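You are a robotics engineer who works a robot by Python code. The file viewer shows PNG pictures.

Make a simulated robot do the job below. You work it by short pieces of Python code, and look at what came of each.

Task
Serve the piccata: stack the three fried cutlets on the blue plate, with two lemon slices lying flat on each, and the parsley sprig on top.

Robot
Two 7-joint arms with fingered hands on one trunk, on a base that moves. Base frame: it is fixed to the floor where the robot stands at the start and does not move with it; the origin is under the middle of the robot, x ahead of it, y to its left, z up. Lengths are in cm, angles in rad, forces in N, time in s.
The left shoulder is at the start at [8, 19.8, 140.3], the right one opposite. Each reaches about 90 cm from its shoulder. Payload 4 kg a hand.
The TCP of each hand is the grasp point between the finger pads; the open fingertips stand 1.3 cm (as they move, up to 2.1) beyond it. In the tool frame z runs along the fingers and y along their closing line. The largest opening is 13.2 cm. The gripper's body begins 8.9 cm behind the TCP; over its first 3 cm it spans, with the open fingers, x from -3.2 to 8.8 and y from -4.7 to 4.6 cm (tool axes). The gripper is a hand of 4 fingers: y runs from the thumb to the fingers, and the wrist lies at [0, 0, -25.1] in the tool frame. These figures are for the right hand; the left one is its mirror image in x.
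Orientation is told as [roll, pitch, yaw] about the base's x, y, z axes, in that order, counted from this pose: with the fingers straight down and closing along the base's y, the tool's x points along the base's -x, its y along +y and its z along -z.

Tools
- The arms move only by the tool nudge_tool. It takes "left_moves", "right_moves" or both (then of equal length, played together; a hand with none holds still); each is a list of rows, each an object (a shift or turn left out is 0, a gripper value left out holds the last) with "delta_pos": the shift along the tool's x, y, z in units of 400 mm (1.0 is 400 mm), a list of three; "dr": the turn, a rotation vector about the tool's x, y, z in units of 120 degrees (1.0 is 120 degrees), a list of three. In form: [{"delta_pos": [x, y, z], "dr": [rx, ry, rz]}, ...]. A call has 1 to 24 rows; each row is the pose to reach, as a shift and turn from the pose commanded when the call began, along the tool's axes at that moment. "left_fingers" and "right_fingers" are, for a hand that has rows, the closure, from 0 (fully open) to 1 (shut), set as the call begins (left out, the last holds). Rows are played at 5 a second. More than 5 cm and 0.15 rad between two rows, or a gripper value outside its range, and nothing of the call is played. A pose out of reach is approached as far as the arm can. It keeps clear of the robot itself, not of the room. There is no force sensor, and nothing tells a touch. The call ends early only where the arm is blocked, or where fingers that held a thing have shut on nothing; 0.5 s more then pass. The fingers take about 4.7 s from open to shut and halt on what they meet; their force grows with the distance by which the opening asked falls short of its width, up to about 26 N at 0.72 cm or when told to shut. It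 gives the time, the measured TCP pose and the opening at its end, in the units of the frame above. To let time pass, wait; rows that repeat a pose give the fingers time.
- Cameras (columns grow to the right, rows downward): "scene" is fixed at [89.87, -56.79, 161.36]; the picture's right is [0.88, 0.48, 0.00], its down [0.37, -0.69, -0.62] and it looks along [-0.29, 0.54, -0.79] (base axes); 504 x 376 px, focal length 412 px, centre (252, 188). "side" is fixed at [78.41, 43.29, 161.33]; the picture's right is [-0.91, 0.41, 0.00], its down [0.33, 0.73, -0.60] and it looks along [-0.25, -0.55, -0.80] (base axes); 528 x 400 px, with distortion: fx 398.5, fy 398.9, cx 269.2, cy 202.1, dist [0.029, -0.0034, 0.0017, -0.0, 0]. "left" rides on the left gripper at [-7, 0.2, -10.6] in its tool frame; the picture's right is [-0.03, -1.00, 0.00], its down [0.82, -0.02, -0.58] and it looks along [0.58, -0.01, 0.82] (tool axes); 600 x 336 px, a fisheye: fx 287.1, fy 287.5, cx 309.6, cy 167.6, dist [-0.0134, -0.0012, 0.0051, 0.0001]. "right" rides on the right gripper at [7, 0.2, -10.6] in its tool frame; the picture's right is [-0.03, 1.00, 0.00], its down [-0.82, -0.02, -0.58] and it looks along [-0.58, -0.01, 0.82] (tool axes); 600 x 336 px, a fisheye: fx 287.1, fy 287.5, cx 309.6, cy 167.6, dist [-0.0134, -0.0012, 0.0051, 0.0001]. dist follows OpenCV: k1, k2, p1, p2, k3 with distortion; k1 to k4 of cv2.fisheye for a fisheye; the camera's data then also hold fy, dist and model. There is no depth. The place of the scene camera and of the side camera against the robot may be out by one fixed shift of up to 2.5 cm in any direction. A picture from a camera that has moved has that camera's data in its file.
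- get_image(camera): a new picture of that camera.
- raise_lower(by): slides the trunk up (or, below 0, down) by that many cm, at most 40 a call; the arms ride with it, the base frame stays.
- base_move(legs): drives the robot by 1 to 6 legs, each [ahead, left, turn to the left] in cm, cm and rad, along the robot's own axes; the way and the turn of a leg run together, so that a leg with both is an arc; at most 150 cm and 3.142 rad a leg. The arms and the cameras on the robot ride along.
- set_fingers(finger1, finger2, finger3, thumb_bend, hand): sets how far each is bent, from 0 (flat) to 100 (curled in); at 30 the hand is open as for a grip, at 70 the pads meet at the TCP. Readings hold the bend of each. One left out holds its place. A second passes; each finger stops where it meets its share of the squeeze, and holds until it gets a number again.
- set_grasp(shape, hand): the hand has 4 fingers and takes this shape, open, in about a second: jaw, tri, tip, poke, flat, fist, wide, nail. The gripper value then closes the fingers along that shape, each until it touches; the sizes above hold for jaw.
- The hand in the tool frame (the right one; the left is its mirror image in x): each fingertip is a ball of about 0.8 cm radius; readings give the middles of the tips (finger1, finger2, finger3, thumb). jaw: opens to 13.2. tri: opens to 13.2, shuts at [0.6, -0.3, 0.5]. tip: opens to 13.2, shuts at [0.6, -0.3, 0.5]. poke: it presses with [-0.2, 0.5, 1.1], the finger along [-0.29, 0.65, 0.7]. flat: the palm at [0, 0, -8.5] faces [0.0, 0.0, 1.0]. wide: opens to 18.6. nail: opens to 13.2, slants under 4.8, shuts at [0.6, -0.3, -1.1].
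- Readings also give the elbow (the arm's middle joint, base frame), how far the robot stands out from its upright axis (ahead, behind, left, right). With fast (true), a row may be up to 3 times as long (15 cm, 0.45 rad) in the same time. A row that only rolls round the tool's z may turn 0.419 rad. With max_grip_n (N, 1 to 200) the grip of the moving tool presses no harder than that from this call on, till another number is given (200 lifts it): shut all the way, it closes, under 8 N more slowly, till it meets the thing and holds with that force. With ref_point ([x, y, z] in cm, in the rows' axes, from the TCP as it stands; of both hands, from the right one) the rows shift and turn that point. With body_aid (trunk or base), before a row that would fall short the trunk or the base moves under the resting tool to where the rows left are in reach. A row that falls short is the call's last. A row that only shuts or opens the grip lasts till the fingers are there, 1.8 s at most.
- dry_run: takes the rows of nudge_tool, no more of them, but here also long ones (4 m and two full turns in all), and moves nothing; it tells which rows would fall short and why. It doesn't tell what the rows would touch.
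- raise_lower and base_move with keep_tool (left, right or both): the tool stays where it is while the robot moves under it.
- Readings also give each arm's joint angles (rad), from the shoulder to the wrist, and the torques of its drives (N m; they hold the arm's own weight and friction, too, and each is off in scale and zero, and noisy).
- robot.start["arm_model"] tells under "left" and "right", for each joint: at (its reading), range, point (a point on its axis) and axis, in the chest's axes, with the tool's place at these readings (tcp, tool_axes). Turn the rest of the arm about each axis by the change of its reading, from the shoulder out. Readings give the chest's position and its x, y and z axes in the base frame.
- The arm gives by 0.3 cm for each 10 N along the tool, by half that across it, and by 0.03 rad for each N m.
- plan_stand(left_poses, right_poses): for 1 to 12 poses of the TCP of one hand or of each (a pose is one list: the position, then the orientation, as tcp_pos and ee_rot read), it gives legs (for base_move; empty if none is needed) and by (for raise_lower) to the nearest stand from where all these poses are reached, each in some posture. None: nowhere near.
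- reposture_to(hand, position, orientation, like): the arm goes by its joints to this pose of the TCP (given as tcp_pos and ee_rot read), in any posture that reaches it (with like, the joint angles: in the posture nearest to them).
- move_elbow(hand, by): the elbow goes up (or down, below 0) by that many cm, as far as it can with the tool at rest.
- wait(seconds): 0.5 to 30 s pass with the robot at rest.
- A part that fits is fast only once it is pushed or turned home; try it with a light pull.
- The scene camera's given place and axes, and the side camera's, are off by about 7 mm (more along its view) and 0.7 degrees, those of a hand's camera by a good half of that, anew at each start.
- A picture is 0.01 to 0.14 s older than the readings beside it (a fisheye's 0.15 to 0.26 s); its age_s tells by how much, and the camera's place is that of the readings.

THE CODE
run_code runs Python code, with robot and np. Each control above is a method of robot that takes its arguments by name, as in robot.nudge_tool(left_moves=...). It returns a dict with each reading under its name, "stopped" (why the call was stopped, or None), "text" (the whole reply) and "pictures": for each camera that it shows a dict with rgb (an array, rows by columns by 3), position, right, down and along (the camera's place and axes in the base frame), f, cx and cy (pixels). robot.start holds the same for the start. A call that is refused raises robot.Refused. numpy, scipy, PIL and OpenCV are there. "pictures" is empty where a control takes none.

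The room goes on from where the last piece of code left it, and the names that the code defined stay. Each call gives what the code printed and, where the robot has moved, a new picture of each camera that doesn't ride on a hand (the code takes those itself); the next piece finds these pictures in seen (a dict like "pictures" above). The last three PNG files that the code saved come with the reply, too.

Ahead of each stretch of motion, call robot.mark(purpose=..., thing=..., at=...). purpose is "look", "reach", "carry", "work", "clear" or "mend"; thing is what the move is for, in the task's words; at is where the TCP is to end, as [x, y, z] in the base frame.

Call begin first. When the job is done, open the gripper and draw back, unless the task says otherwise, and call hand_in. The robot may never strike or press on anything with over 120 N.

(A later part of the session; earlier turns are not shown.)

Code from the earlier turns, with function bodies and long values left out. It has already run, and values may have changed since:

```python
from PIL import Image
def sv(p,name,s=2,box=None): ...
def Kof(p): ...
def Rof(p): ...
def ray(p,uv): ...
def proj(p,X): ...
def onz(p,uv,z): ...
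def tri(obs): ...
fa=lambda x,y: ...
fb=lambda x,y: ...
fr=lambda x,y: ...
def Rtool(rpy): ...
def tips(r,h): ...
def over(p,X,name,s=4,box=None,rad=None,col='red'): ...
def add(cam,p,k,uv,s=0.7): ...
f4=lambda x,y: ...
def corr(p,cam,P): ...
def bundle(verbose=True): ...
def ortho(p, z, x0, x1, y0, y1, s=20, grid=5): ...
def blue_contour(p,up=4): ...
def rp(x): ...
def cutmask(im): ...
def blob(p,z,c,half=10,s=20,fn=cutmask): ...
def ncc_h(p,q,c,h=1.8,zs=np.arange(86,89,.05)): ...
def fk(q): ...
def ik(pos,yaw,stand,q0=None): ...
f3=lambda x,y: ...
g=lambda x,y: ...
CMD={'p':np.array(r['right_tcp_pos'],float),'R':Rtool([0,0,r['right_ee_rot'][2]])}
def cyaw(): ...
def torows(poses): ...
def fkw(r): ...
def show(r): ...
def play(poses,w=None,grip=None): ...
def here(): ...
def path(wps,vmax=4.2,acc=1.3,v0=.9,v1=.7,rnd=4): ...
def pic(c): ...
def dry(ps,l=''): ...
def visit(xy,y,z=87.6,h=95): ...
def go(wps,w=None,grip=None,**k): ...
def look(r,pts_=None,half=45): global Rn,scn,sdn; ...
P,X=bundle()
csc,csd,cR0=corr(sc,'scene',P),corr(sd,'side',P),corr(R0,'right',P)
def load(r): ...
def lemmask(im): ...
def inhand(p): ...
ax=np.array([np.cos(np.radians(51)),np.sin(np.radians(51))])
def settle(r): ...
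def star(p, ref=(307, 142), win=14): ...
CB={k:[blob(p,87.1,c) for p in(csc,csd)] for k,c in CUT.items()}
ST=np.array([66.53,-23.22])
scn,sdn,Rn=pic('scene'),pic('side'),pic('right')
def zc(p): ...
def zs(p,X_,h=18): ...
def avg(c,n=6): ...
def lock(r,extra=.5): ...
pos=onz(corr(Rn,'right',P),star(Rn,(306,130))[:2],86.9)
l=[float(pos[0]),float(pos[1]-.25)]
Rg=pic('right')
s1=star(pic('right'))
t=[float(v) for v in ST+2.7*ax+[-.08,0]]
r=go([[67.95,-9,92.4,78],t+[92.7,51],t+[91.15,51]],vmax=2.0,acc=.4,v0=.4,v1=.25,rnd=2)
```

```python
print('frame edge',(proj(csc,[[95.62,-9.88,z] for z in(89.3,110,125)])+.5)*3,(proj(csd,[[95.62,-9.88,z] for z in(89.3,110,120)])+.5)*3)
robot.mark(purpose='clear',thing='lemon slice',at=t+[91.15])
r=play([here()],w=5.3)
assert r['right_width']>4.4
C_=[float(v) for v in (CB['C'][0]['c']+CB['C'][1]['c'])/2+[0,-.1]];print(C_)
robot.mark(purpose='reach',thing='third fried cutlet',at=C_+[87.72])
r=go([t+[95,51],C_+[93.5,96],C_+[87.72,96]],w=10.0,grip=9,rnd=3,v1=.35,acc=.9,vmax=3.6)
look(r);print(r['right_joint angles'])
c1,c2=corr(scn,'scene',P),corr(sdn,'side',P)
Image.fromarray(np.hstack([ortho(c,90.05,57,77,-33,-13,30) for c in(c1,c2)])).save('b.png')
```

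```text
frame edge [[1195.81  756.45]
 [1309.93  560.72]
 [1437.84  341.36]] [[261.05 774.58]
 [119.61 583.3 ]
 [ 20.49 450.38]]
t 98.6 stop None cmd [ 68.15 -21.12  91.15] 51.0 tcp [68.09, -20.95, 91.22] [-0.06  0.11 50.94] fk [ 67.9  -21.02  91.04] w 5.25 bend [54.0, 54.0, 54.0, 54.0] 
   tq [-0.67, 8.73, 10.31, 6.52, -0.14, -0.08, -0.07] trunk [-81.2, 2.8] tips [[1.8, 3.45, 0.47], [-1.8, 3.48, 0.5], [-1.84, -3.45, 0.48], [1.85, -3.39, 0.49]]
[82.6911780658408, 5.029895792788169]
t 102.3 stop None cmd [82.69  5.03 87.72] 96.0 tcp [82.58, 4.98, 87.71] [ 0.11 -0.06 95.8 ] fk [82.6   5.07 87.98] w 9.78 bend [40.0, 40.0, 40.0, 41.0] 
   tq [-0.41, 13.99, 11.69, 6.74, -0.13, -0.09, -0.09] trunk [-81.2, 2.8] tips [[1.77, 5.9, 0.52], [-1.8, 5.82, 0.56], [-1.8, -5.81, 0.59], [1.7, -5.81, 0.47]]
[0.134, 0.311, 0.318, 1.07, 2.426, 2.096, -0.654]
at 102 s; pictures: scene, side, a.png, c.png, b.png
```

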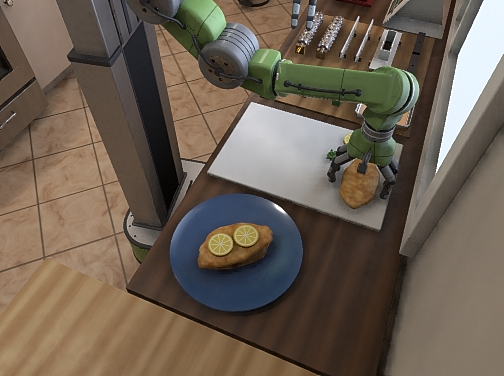

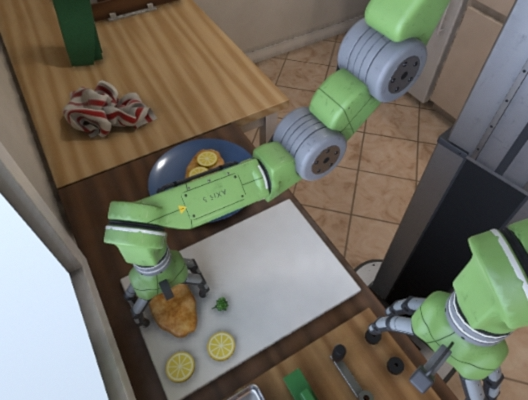

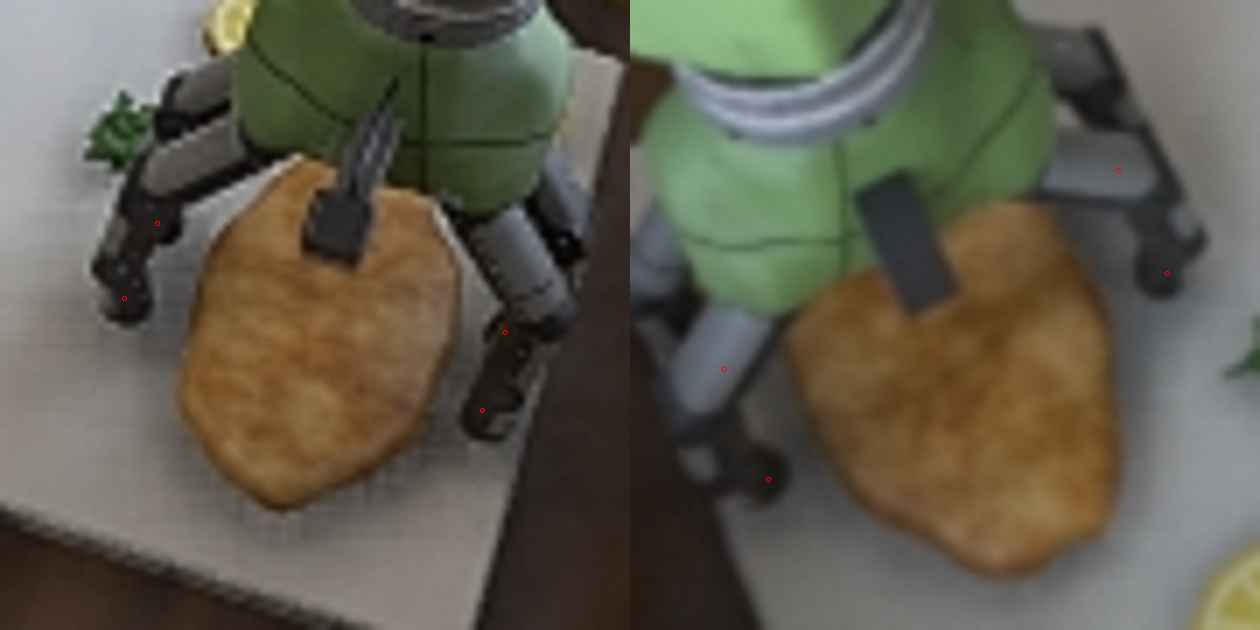

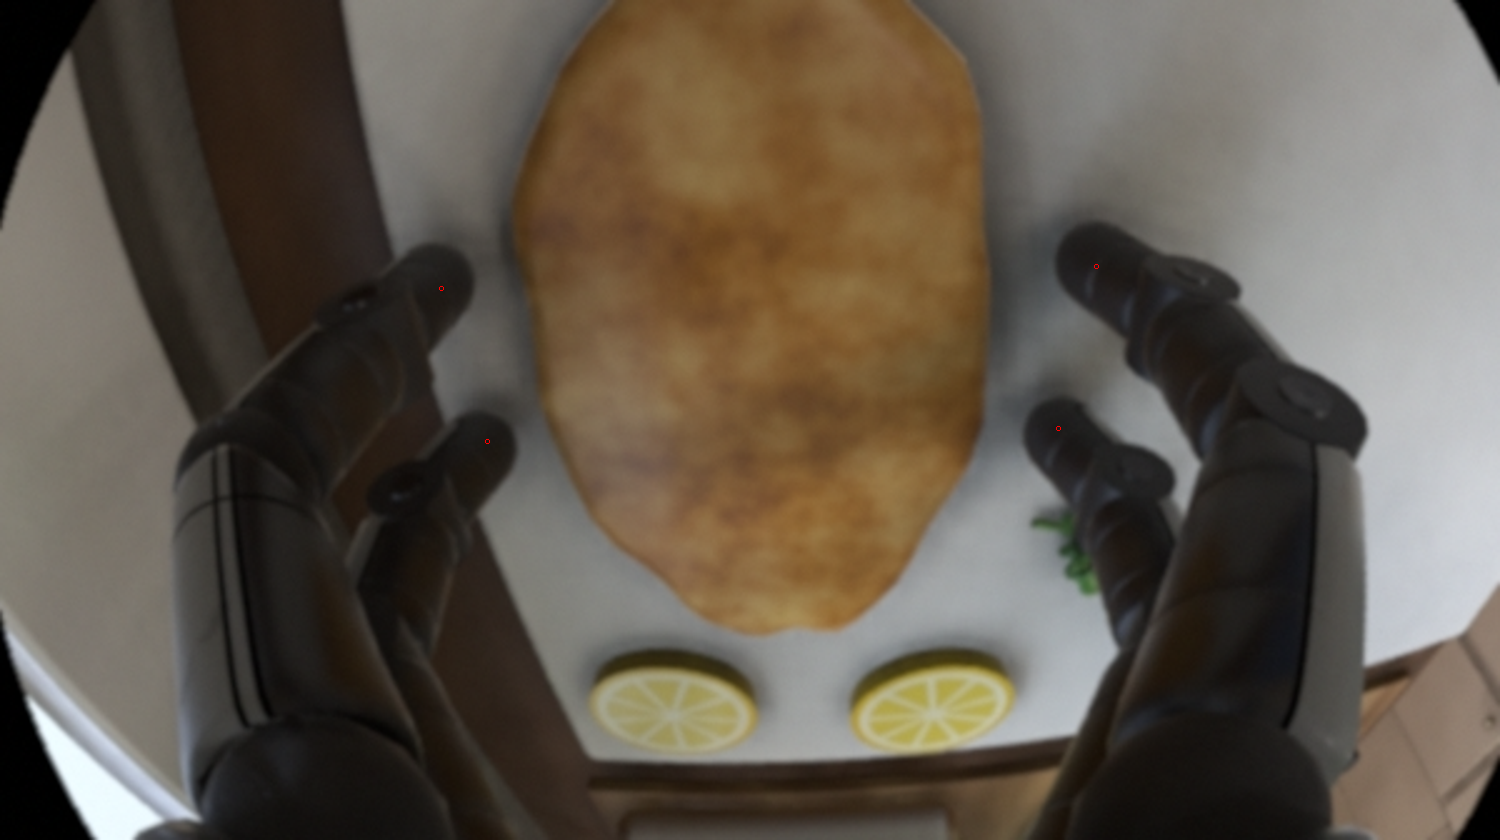

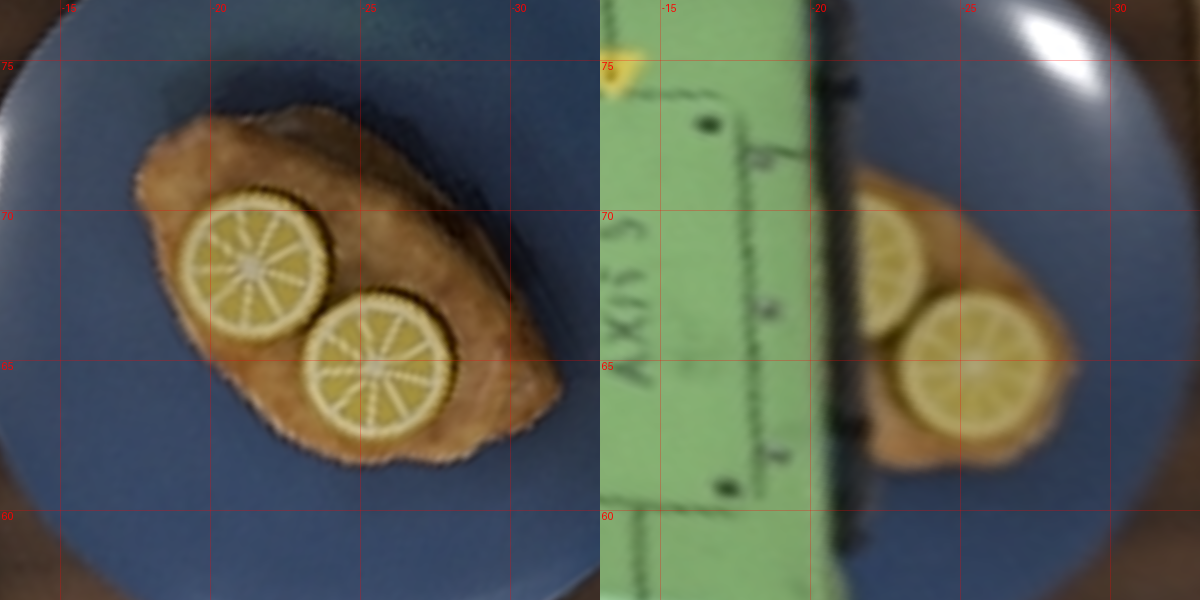

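```python
r=play([here()],w=0,grip=9)
assert 6.8<r['right_width']<8
t=[66.48,-23.35]
robot.mark(purpose='carry',thing='third fried cutlet',at=t+[91.65])
r=go([C_+[93,96],t+[96.5,51],t+[91.65,51]],vmax=3.2,acc=.7,v0=.6,v1=.3,rnd=3)
look(r)
```

```text
t 104.2 stop None cmd [82.69  5.03 87.72] 96.0 tcp [82.59, 4.98, 87.72] [ 0.11 -0.06 95.8 ] fk [82.6   5.07 87.98] w 7.64 bend [48.0, 47.0, 47.0, 47.0] 
   tq [-0.88, 13.66, 11.69, 6.69, -0.21, -0.12, -0.07] trunk [-81.2, 2.8] tips [[1.78, 4.45, 0.57], [-1.82, 4.51, 0.64], [-1.76, -4.58, 0.5], [1.85, -4.72, 0.57]]
t 108.5 stop None cmd [ 66.48 -23.35  91.65] 51.0 tcp [66.47, -23.28, 91.81] [-0.06  0.23 50.82] fk [ 66.47 -23.26  91.76] w 7.61 bend [48.0, 47.0, 47.0, 47.0] 
   tq [-0.56, 8.95, 11.22, 6.77, -0.18, -0.07, -0.08] trunk [-81.2, 2.8] tips [[1.72, 4.33, 0.46], [-1.82, 4.51, 0.64], [-1.76, -4.58, 0.5], [1.85, -4.72, 0.57]]
at 109 s; pictures: scene, side, a.png, c.png
```

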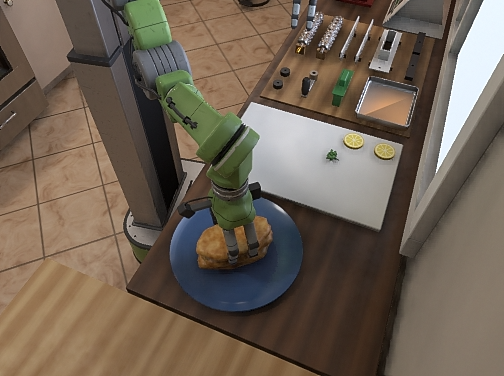

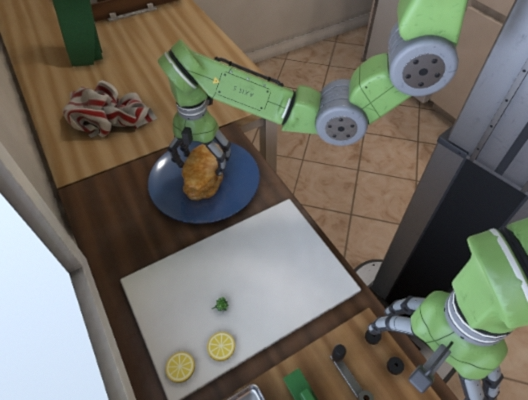

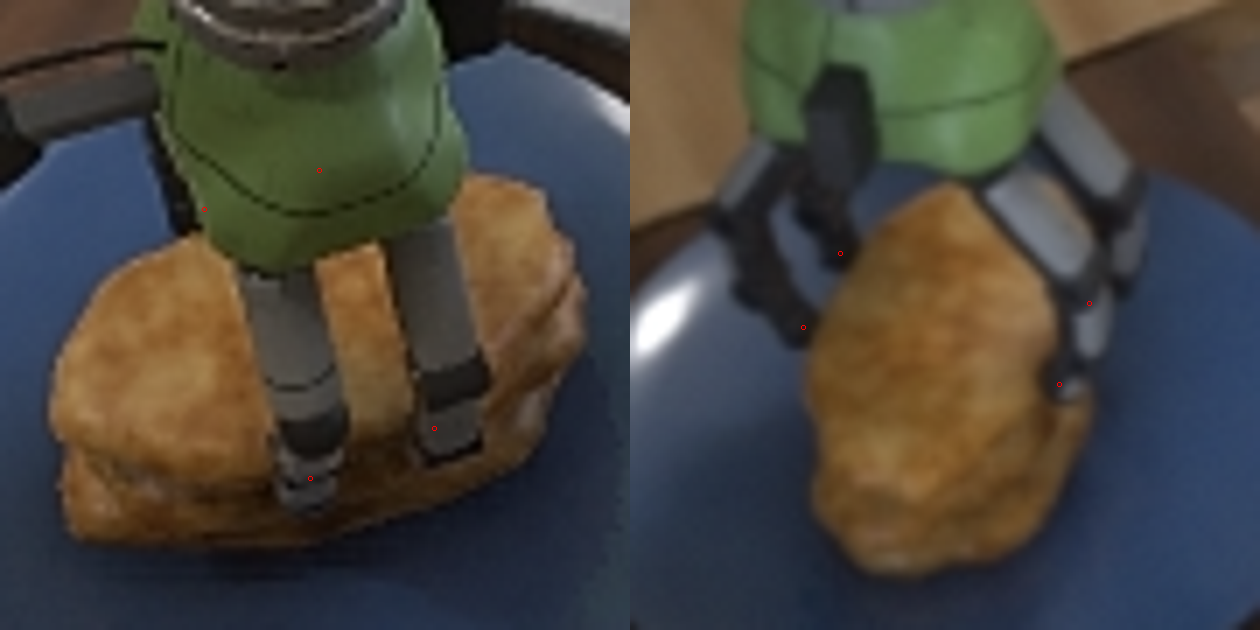

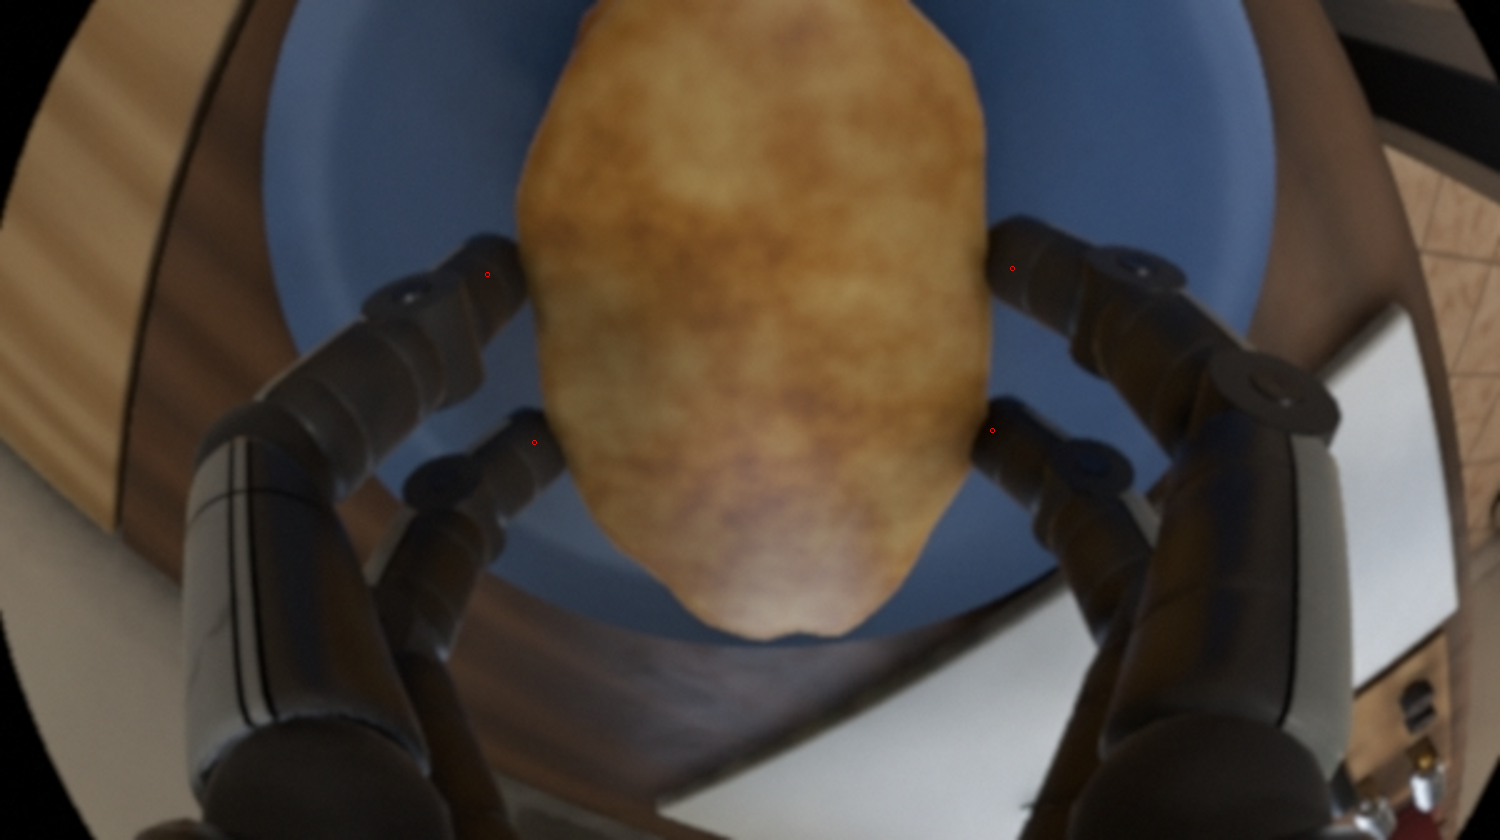

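```python
robot.mark(purpose='clear',thing='third fried cutlet',at=t+[95.5])
r=play([t+[91.52,51]],w=9.4)
if r['right_width']<8.6: r=robot.wait(seconds=.5)
assert r['right_width']>8.6
r=go([t+[95.5,51]],v1=1.5)
l=[float(v) for v in X['l4'][:2]-.15*ax]
robot.mark(purpose='reach',thing='lemon slice',at=l+[87.5])
r=go([[70,-9,96,51],l+[92.5,51],l+[87.5,51]],w=5.2,rnd=3,v1=.35,acc=1.1)
look(r);print(star(Rn));Rp5=Rn
c1,c2=corr(scn,'scene',P),corr(sdn,'side',P)
print([ncc_h(c1,c2,ST+k*ax,1.5,np.arange(90.5,93,.05)) for k in(-4,-2,0,2,3.5)])
Image.fromarray(np.hstack([ortho(c,91.5,57,77,-33,-13,30) for c in(c1,c2)])).save('b.png')
```

```text
t 109.2 stop None cmd [ 66.48 -23.35  91.52] 51.0 tcp [66.45, -23.28, 91.65] [-0.06  0.23 50.82] fk [ 66.42 -23.27  91.7 ] w 8.02 bend [47.0, 46.0, 45.0, 46.0] 
   tq [-0.6, 8.82, 10.62, 6.21, -0.13, -0.07, -0.04] trunk [-81.2, 2.8] tips [[1.76, 4.62, 0.62], [-1.83, 4.64, 0.58], [-1.74, -4.98, 0.63], [1.81, -4.96, 0.65]]
t 110.8 stop None cmd [ 66.48 -23.35  95.5 ] 51.0 tcp [66.41, -23.33, 95.57] [-0.11  0.23 50.94] fk [ 66.37 -23.32  95.6 ] w 9.22 bend [41.0, 42.0, 41.0, 43.0] 
   tq [-0.2, 8.07, 10.87, 5.73, -0.23, -0.01, -0.1] trunk [-81.2, 2.8] tips [[1.85, 5.47, 0.47], [-1.76, 5.5, 0.45], [-1.83, -5.52, 0.48], [1.8, -5.54, 0.63]]
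t 114.0 stop None cmd [76.79 16.78 87.5 ] 51.0 tcp [76.73, 17.01, 87.74] [ 0.06  0.17 50.82] fk [76.65 16.87 87.61] w 5.07 bend [54.0, 54.0, 54.0, 55.0] 
   tq [-0.4, 11.98, 9.87, 5.96, -0.05, -0.18, 0.0] trunk [-81.2, 2.8] tips [[1.77, 3.39, 0.53], [-1.79, 3.31, 0.47], [-1.84, -3.47, 0.49], [1.83, -3.37, 0.57]]
[303.62 141.38  27.55]
[(np.float64(91.5), np.float64(0.97)), (np.float64(91.5), np.float64(0.95)), (np.float64(91.5), np.float64(0.94)), (np.float64(91.55), np.float64(0.91)), (np.float64(91.5), np.float64(0.91))]
at 114 s; pictures: scene, side, a.png, c.png, b.png
```

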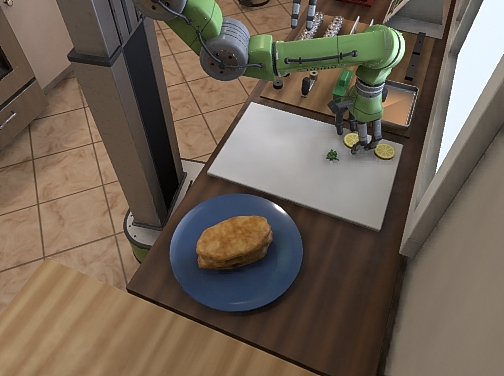

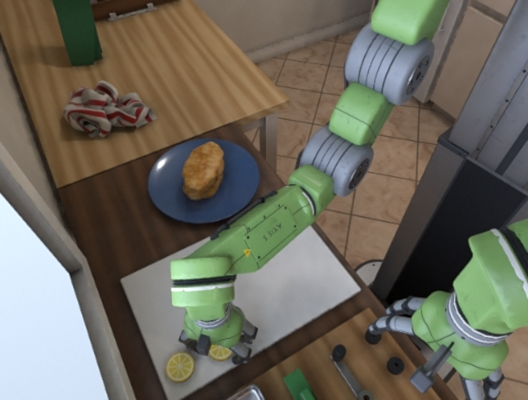

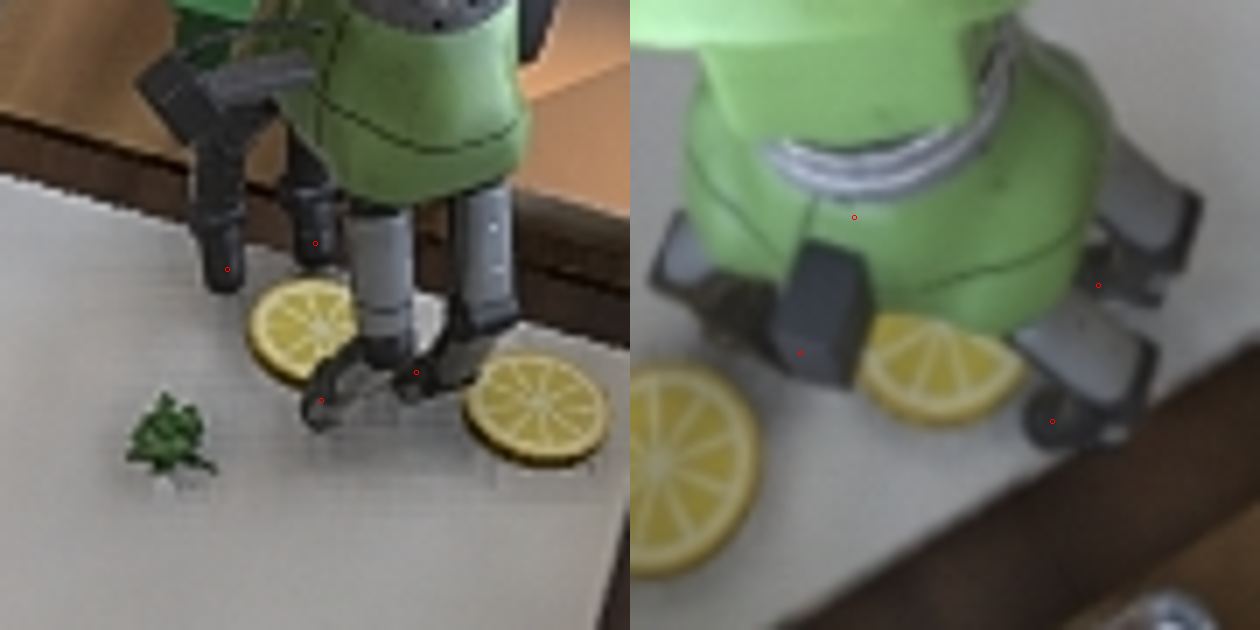

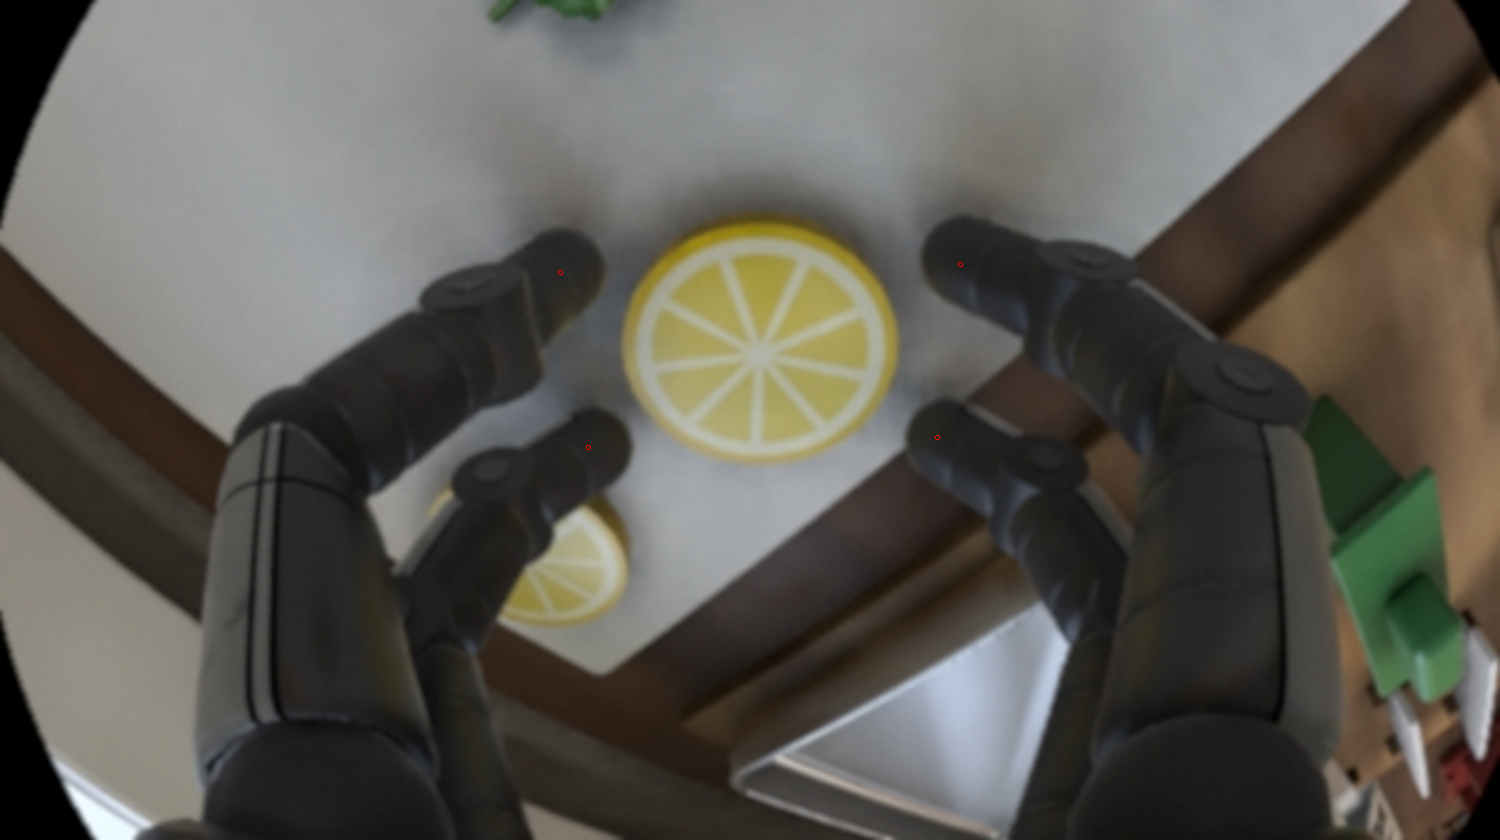

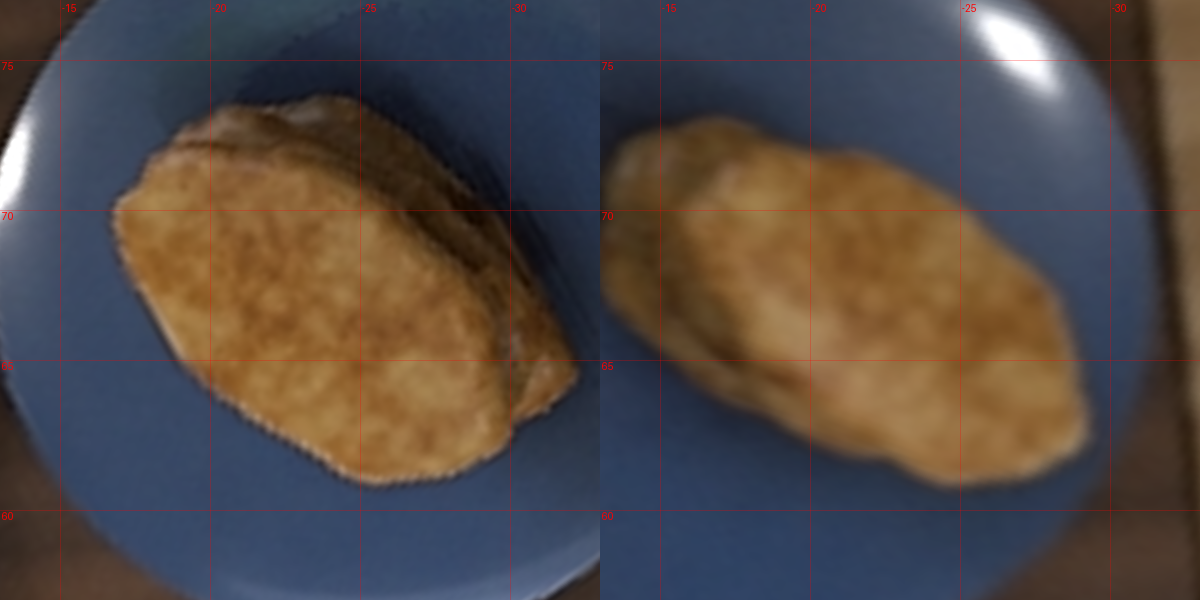

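```python
ST=np.array([66.45,-23.3])
def picklemon(l,yaw,t,zt):
    r=play([here()],w=0,grip=6)
    r=robot.wait(seconds=.7);show(r)
    print(star(pic('right')))
    robot.mark(purpose='carry',thing='lemon slice',at=t+[zt])
    z0=CMD['p'][2]
    r=play([l+[z0+d,yaw] for d in(.07,.14,.21,.28,.35,.42,.55,.8,1.2,1.7,2.2)])
    print(star(pic('right')))
    return r
t=[float(v) for v in ST-2.68*ax]
r=picklemon(l,51,t,93.35)
look(r);print(star(Rn))
```

```text
t 115.6 stop None cmd [76.79 16.78 87.5 ] 51.0 tcp [76.74, 16.98, 87.72] [ 0.06  0.06 50.82] fk [76.67 16.9  87.61] w 2.99 bend [61.0, 60.0, 61.0, 62.0] 
   tq [-0.39, 11.55, 9.7, 5.71, -0.13, -0.07, -0.09] trunk [-81.2, 2.8] tips [[1.81, 2.24, 0.49], [-1.83, 2.52, 0.5], [-1.82, -2.31, 0.56], [1.81, -2.02, 0.43]]
t 116.3 stop None cmd [76.79 16.78 87.5 ] 51.0 tcp [76.74, 16.96, 87.71] [ 0.06  0.06 50.82] fk [76.8  17.   87.76] w 3.11 bend [61.0, 60.0, 61.0, 61.0] 
   tq [-0.42, 11.89, 9.76, 5.6, -0.29, -0.02, -0.06] trunk [-81.2, 2.8] tips [[1.81, 2.24, 0.49], [-1.83, 2.52, 0.5], [-1.82, -2.31, 0.56], [1.81, -2.02, 0.43]]
[307.38 144.12  26.81]
t 119.0 stop None cmd [76.79 16.78 89.7 ] 51.0 tcp [76.87, 16.93, 89.71] [-0.06  0.06 50.82] fk [76.77 17.02 89.9 ] w 2.82 bend [63.0, 62.0, 62.0, 63.0] 
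   tq [-0.7, 13.45, 10.6, 6.13, -0.08, -0.12, -0.04] trunk [-81.2, 2.8] tips [[1.8, 2.0, 0.36], [-1.86, 2.13, 0.42], [-1.8, -2.18, 0.47], [1.96, -1.67, 0.4]]
[305.62 139.12  29.99]
[305.62 139.38  26.79]
at 119 s; pictures: scene, side, a.png, c.png
```

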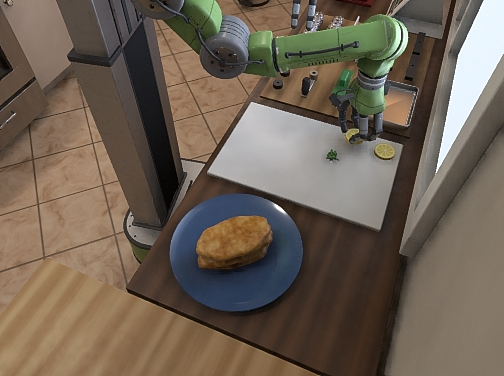

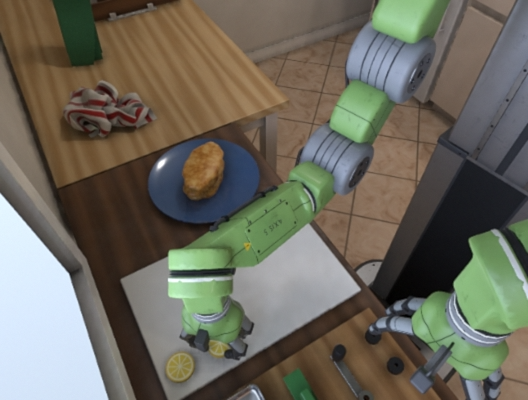

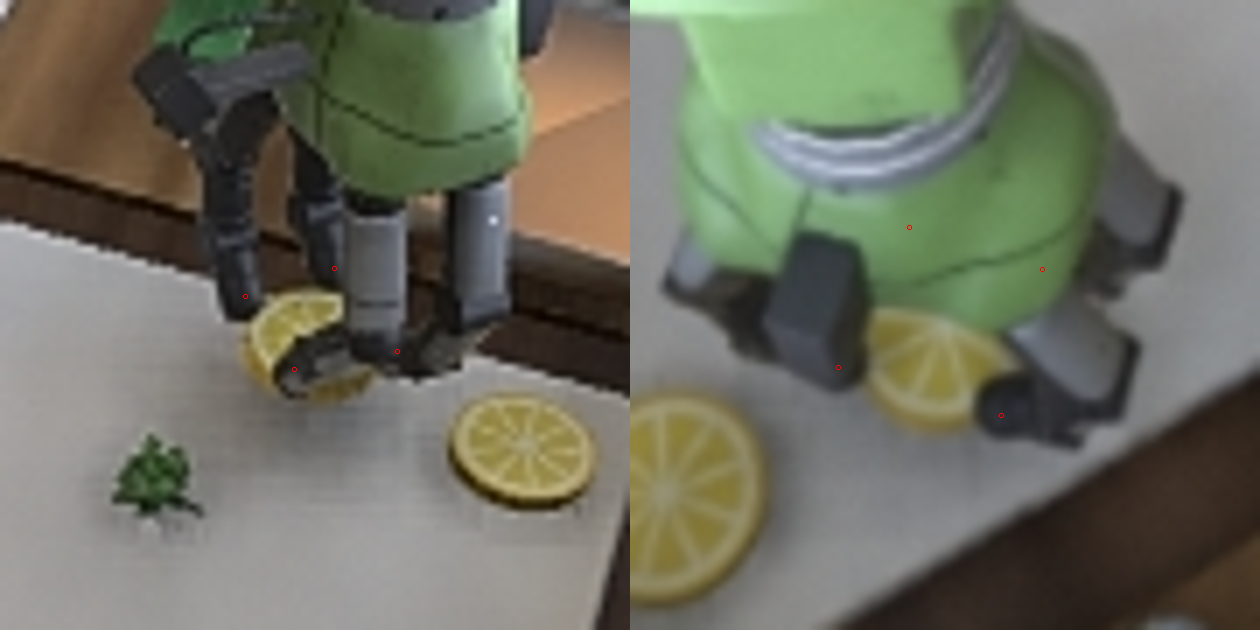

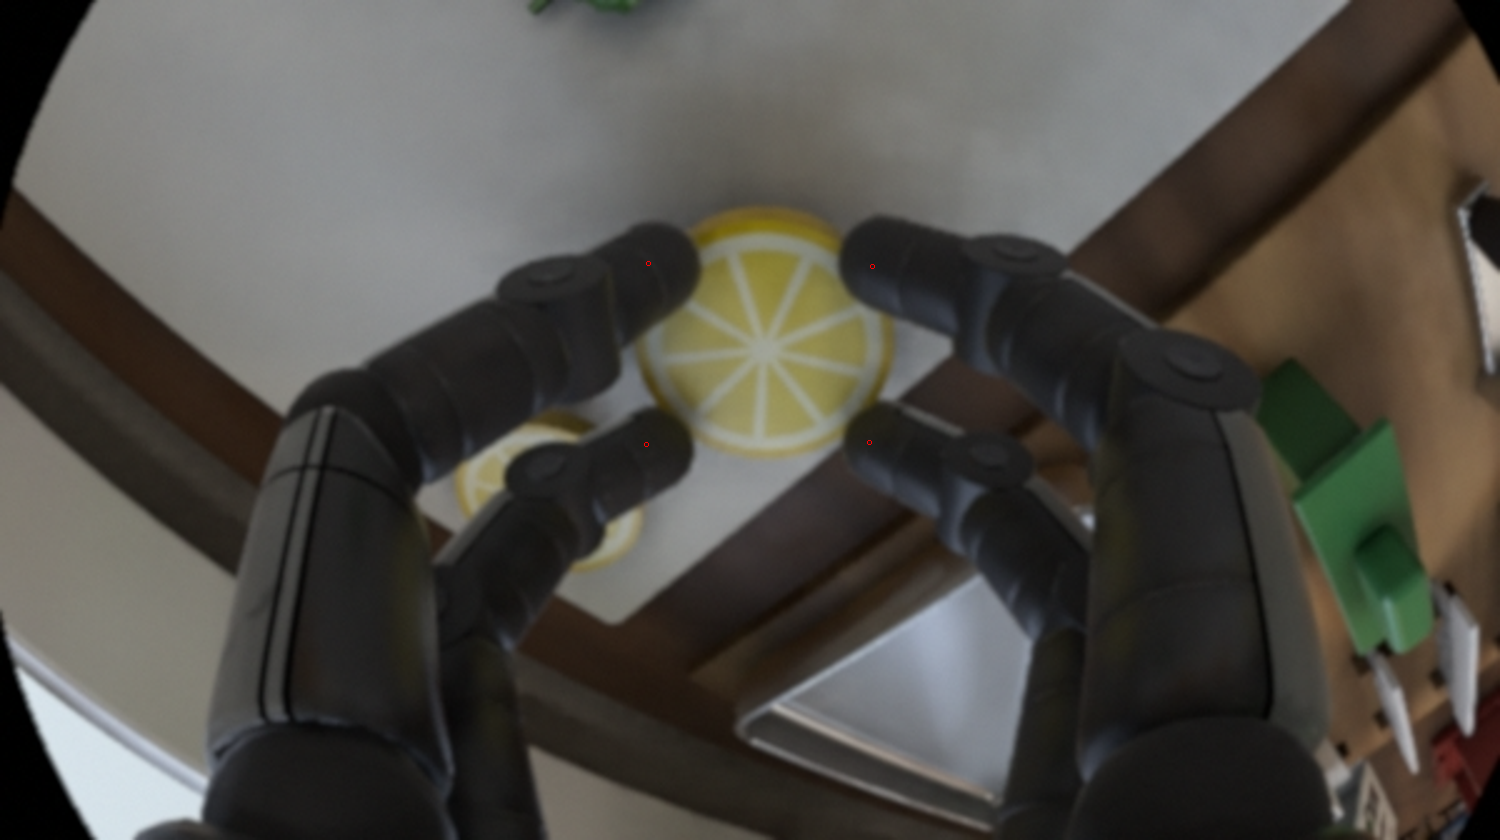

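```python
t=[float(v) for v in ST-2.78*ax]
wp=[[76.5,15.8,91.3,51],[72,0,92,51],[68.3,-12,94.9,51],t+[94.9,51],t+[93.32,51]]
kw=dict(vmax=2.7,acc=.45,v0=.4,v1=.25,rnd=2);print(len(path(wp,**kw)))
r=go(wp,**kw)
look(r);print(star(Rn))
```

```text
23
t 123.9 stop None cmd [ 64.7  -25.46  93.32] 51.0 tcp [64.71, -25.53, 93.44] [ 0.06  0.06 50.82] fk [ 64.41 -25.36  93.3 ] w 2.82 bend [63.0, 62.0, 62.0, 63.0] 
   tq [-0.63, 7.9, 10.83, 6.43, -0.11, -0.14, 0.0] trunk [-81.2, 2.8] tips [[1.8, 2.0, 0.36], [-1.84, 2.14, 0.43], [-1.8, -2.18, 0.47], [1.96, -1.67, 0.4]]
[305.62 139.12  26.  ]
at 124 s; pictures: scene, side, a.png, c.png
```

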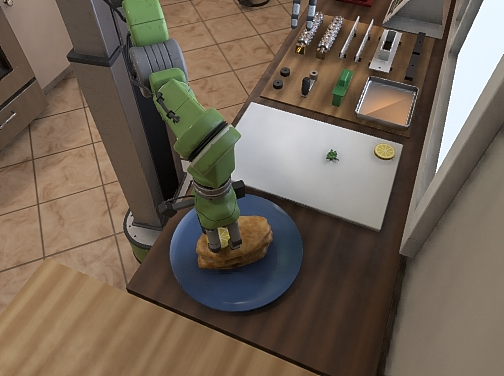

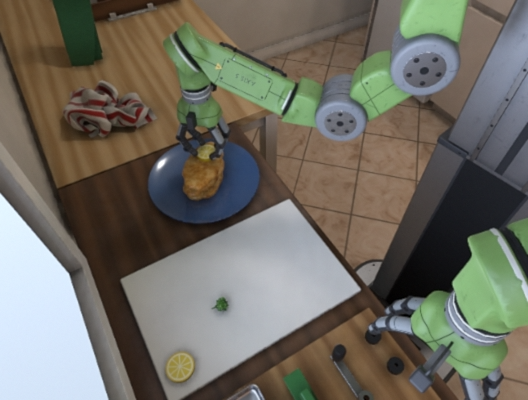

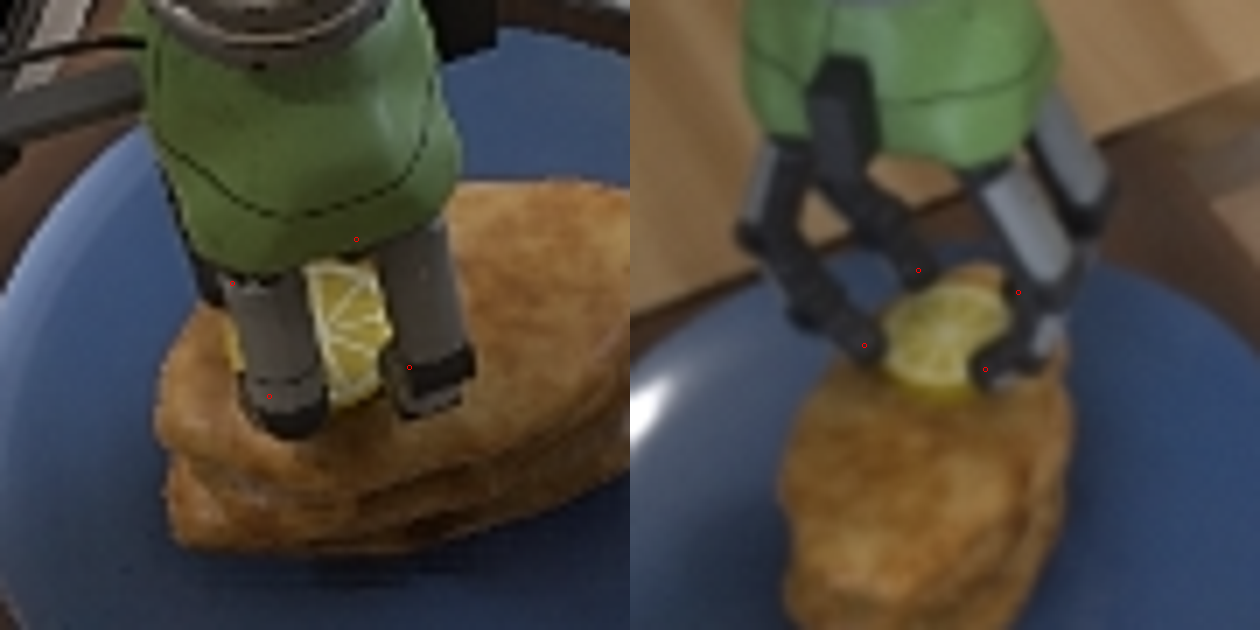

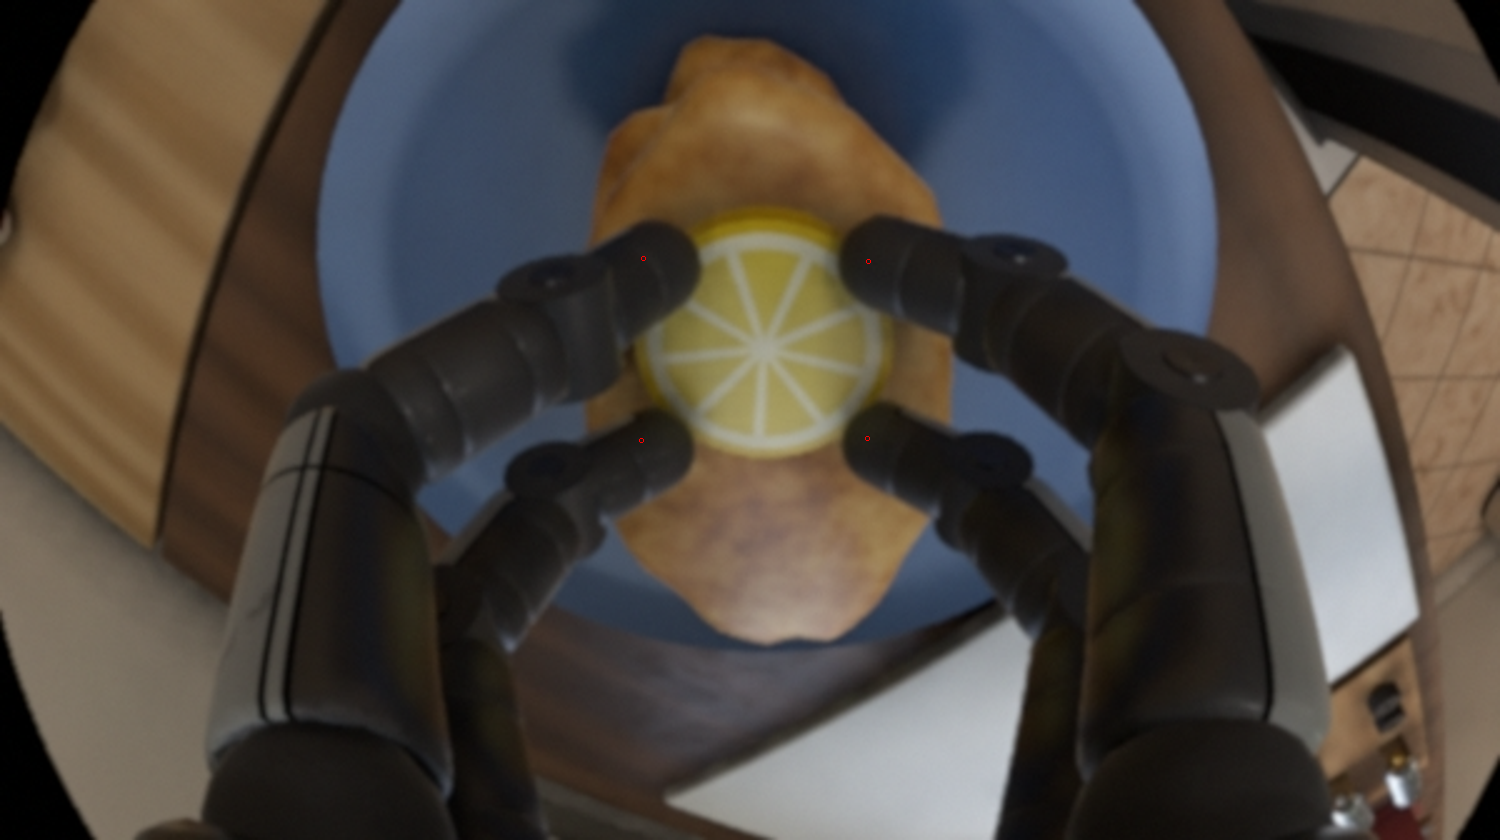

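```python
robot.mark(purpose='clear',thing='lemon slice',at=t+[93.3])
r=play([here()],w=5.2)
if r['right_width']<4.4: r=robot.wait(seconds=.5)
assert r['right_width']>4.4
l=[float(v) for v in X['l5'][:2]+[0,-.15]]
robot.mark(purpose='reach',thing='lemon slice',at=l+[87.5])
r=go([t+[96.8,51],[71,-9,96,46],l+[92.5,36],l+[87.5,36]],rnd=3,v1=.35,acc=1.1)
look(r);print(star(Rn),r['right_joint angles'])
c1,c2=corr(scn,'scene',P),corr(sdn,'side',P)
Image.fromarray(np.hstack([ortho(c,92.2,57,77,-33,-13,30) for c in(c1,c2)])).save('b.png')
```

```text
t 124.9 stop None cmd [ 64.7  -25.46  93.32] 51.0 tcp [64.71, -25.52, 93.45] [ 0.06  0.06 50.82] fk [ 64.47 -25.44  93.45] w 5.15 bend [54.0, 54.0, 55.0, 54.0] 
   tq [-0.67, 8.45, 10.55, 6.12, -0.11, -0.09, -0.06] trunk [-81.2, 2.8] tips [[1.89, 3.36, 0.49], [-1.73, 3.43, 0.54], [-1.78, -3.28, 0.47], [1.96, -3.43, 0.45]]
t 128.6 stop None cmd [84.68 17.16 87.5 ] 36.0 tcp [84.68, 17.24, 87.7] [-0.06  0.23 35.81] fk [84.69 17.32 87.65] w 5.16 bend [54.0, 55.0, 55.0, 54.0] 
   tq [-0.33, 15.75, 10.94, 6.01, -0.11, -0.17, -0.08] trunk [-81.2, 2.8] tips [[1.89, 3.36, 0.49], [-1.73, 3.43, 0.54], [-1.78, -3.28, 0.47], [1.96, -3.43, 0.45]]
[308.62 142.38  21.85] [-0.087, 0.672, -0.03, 0.944, 2.512, 1.936, 0.696]
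at 129 s; pictures: scene, side, a.png, c.png, b.png
```

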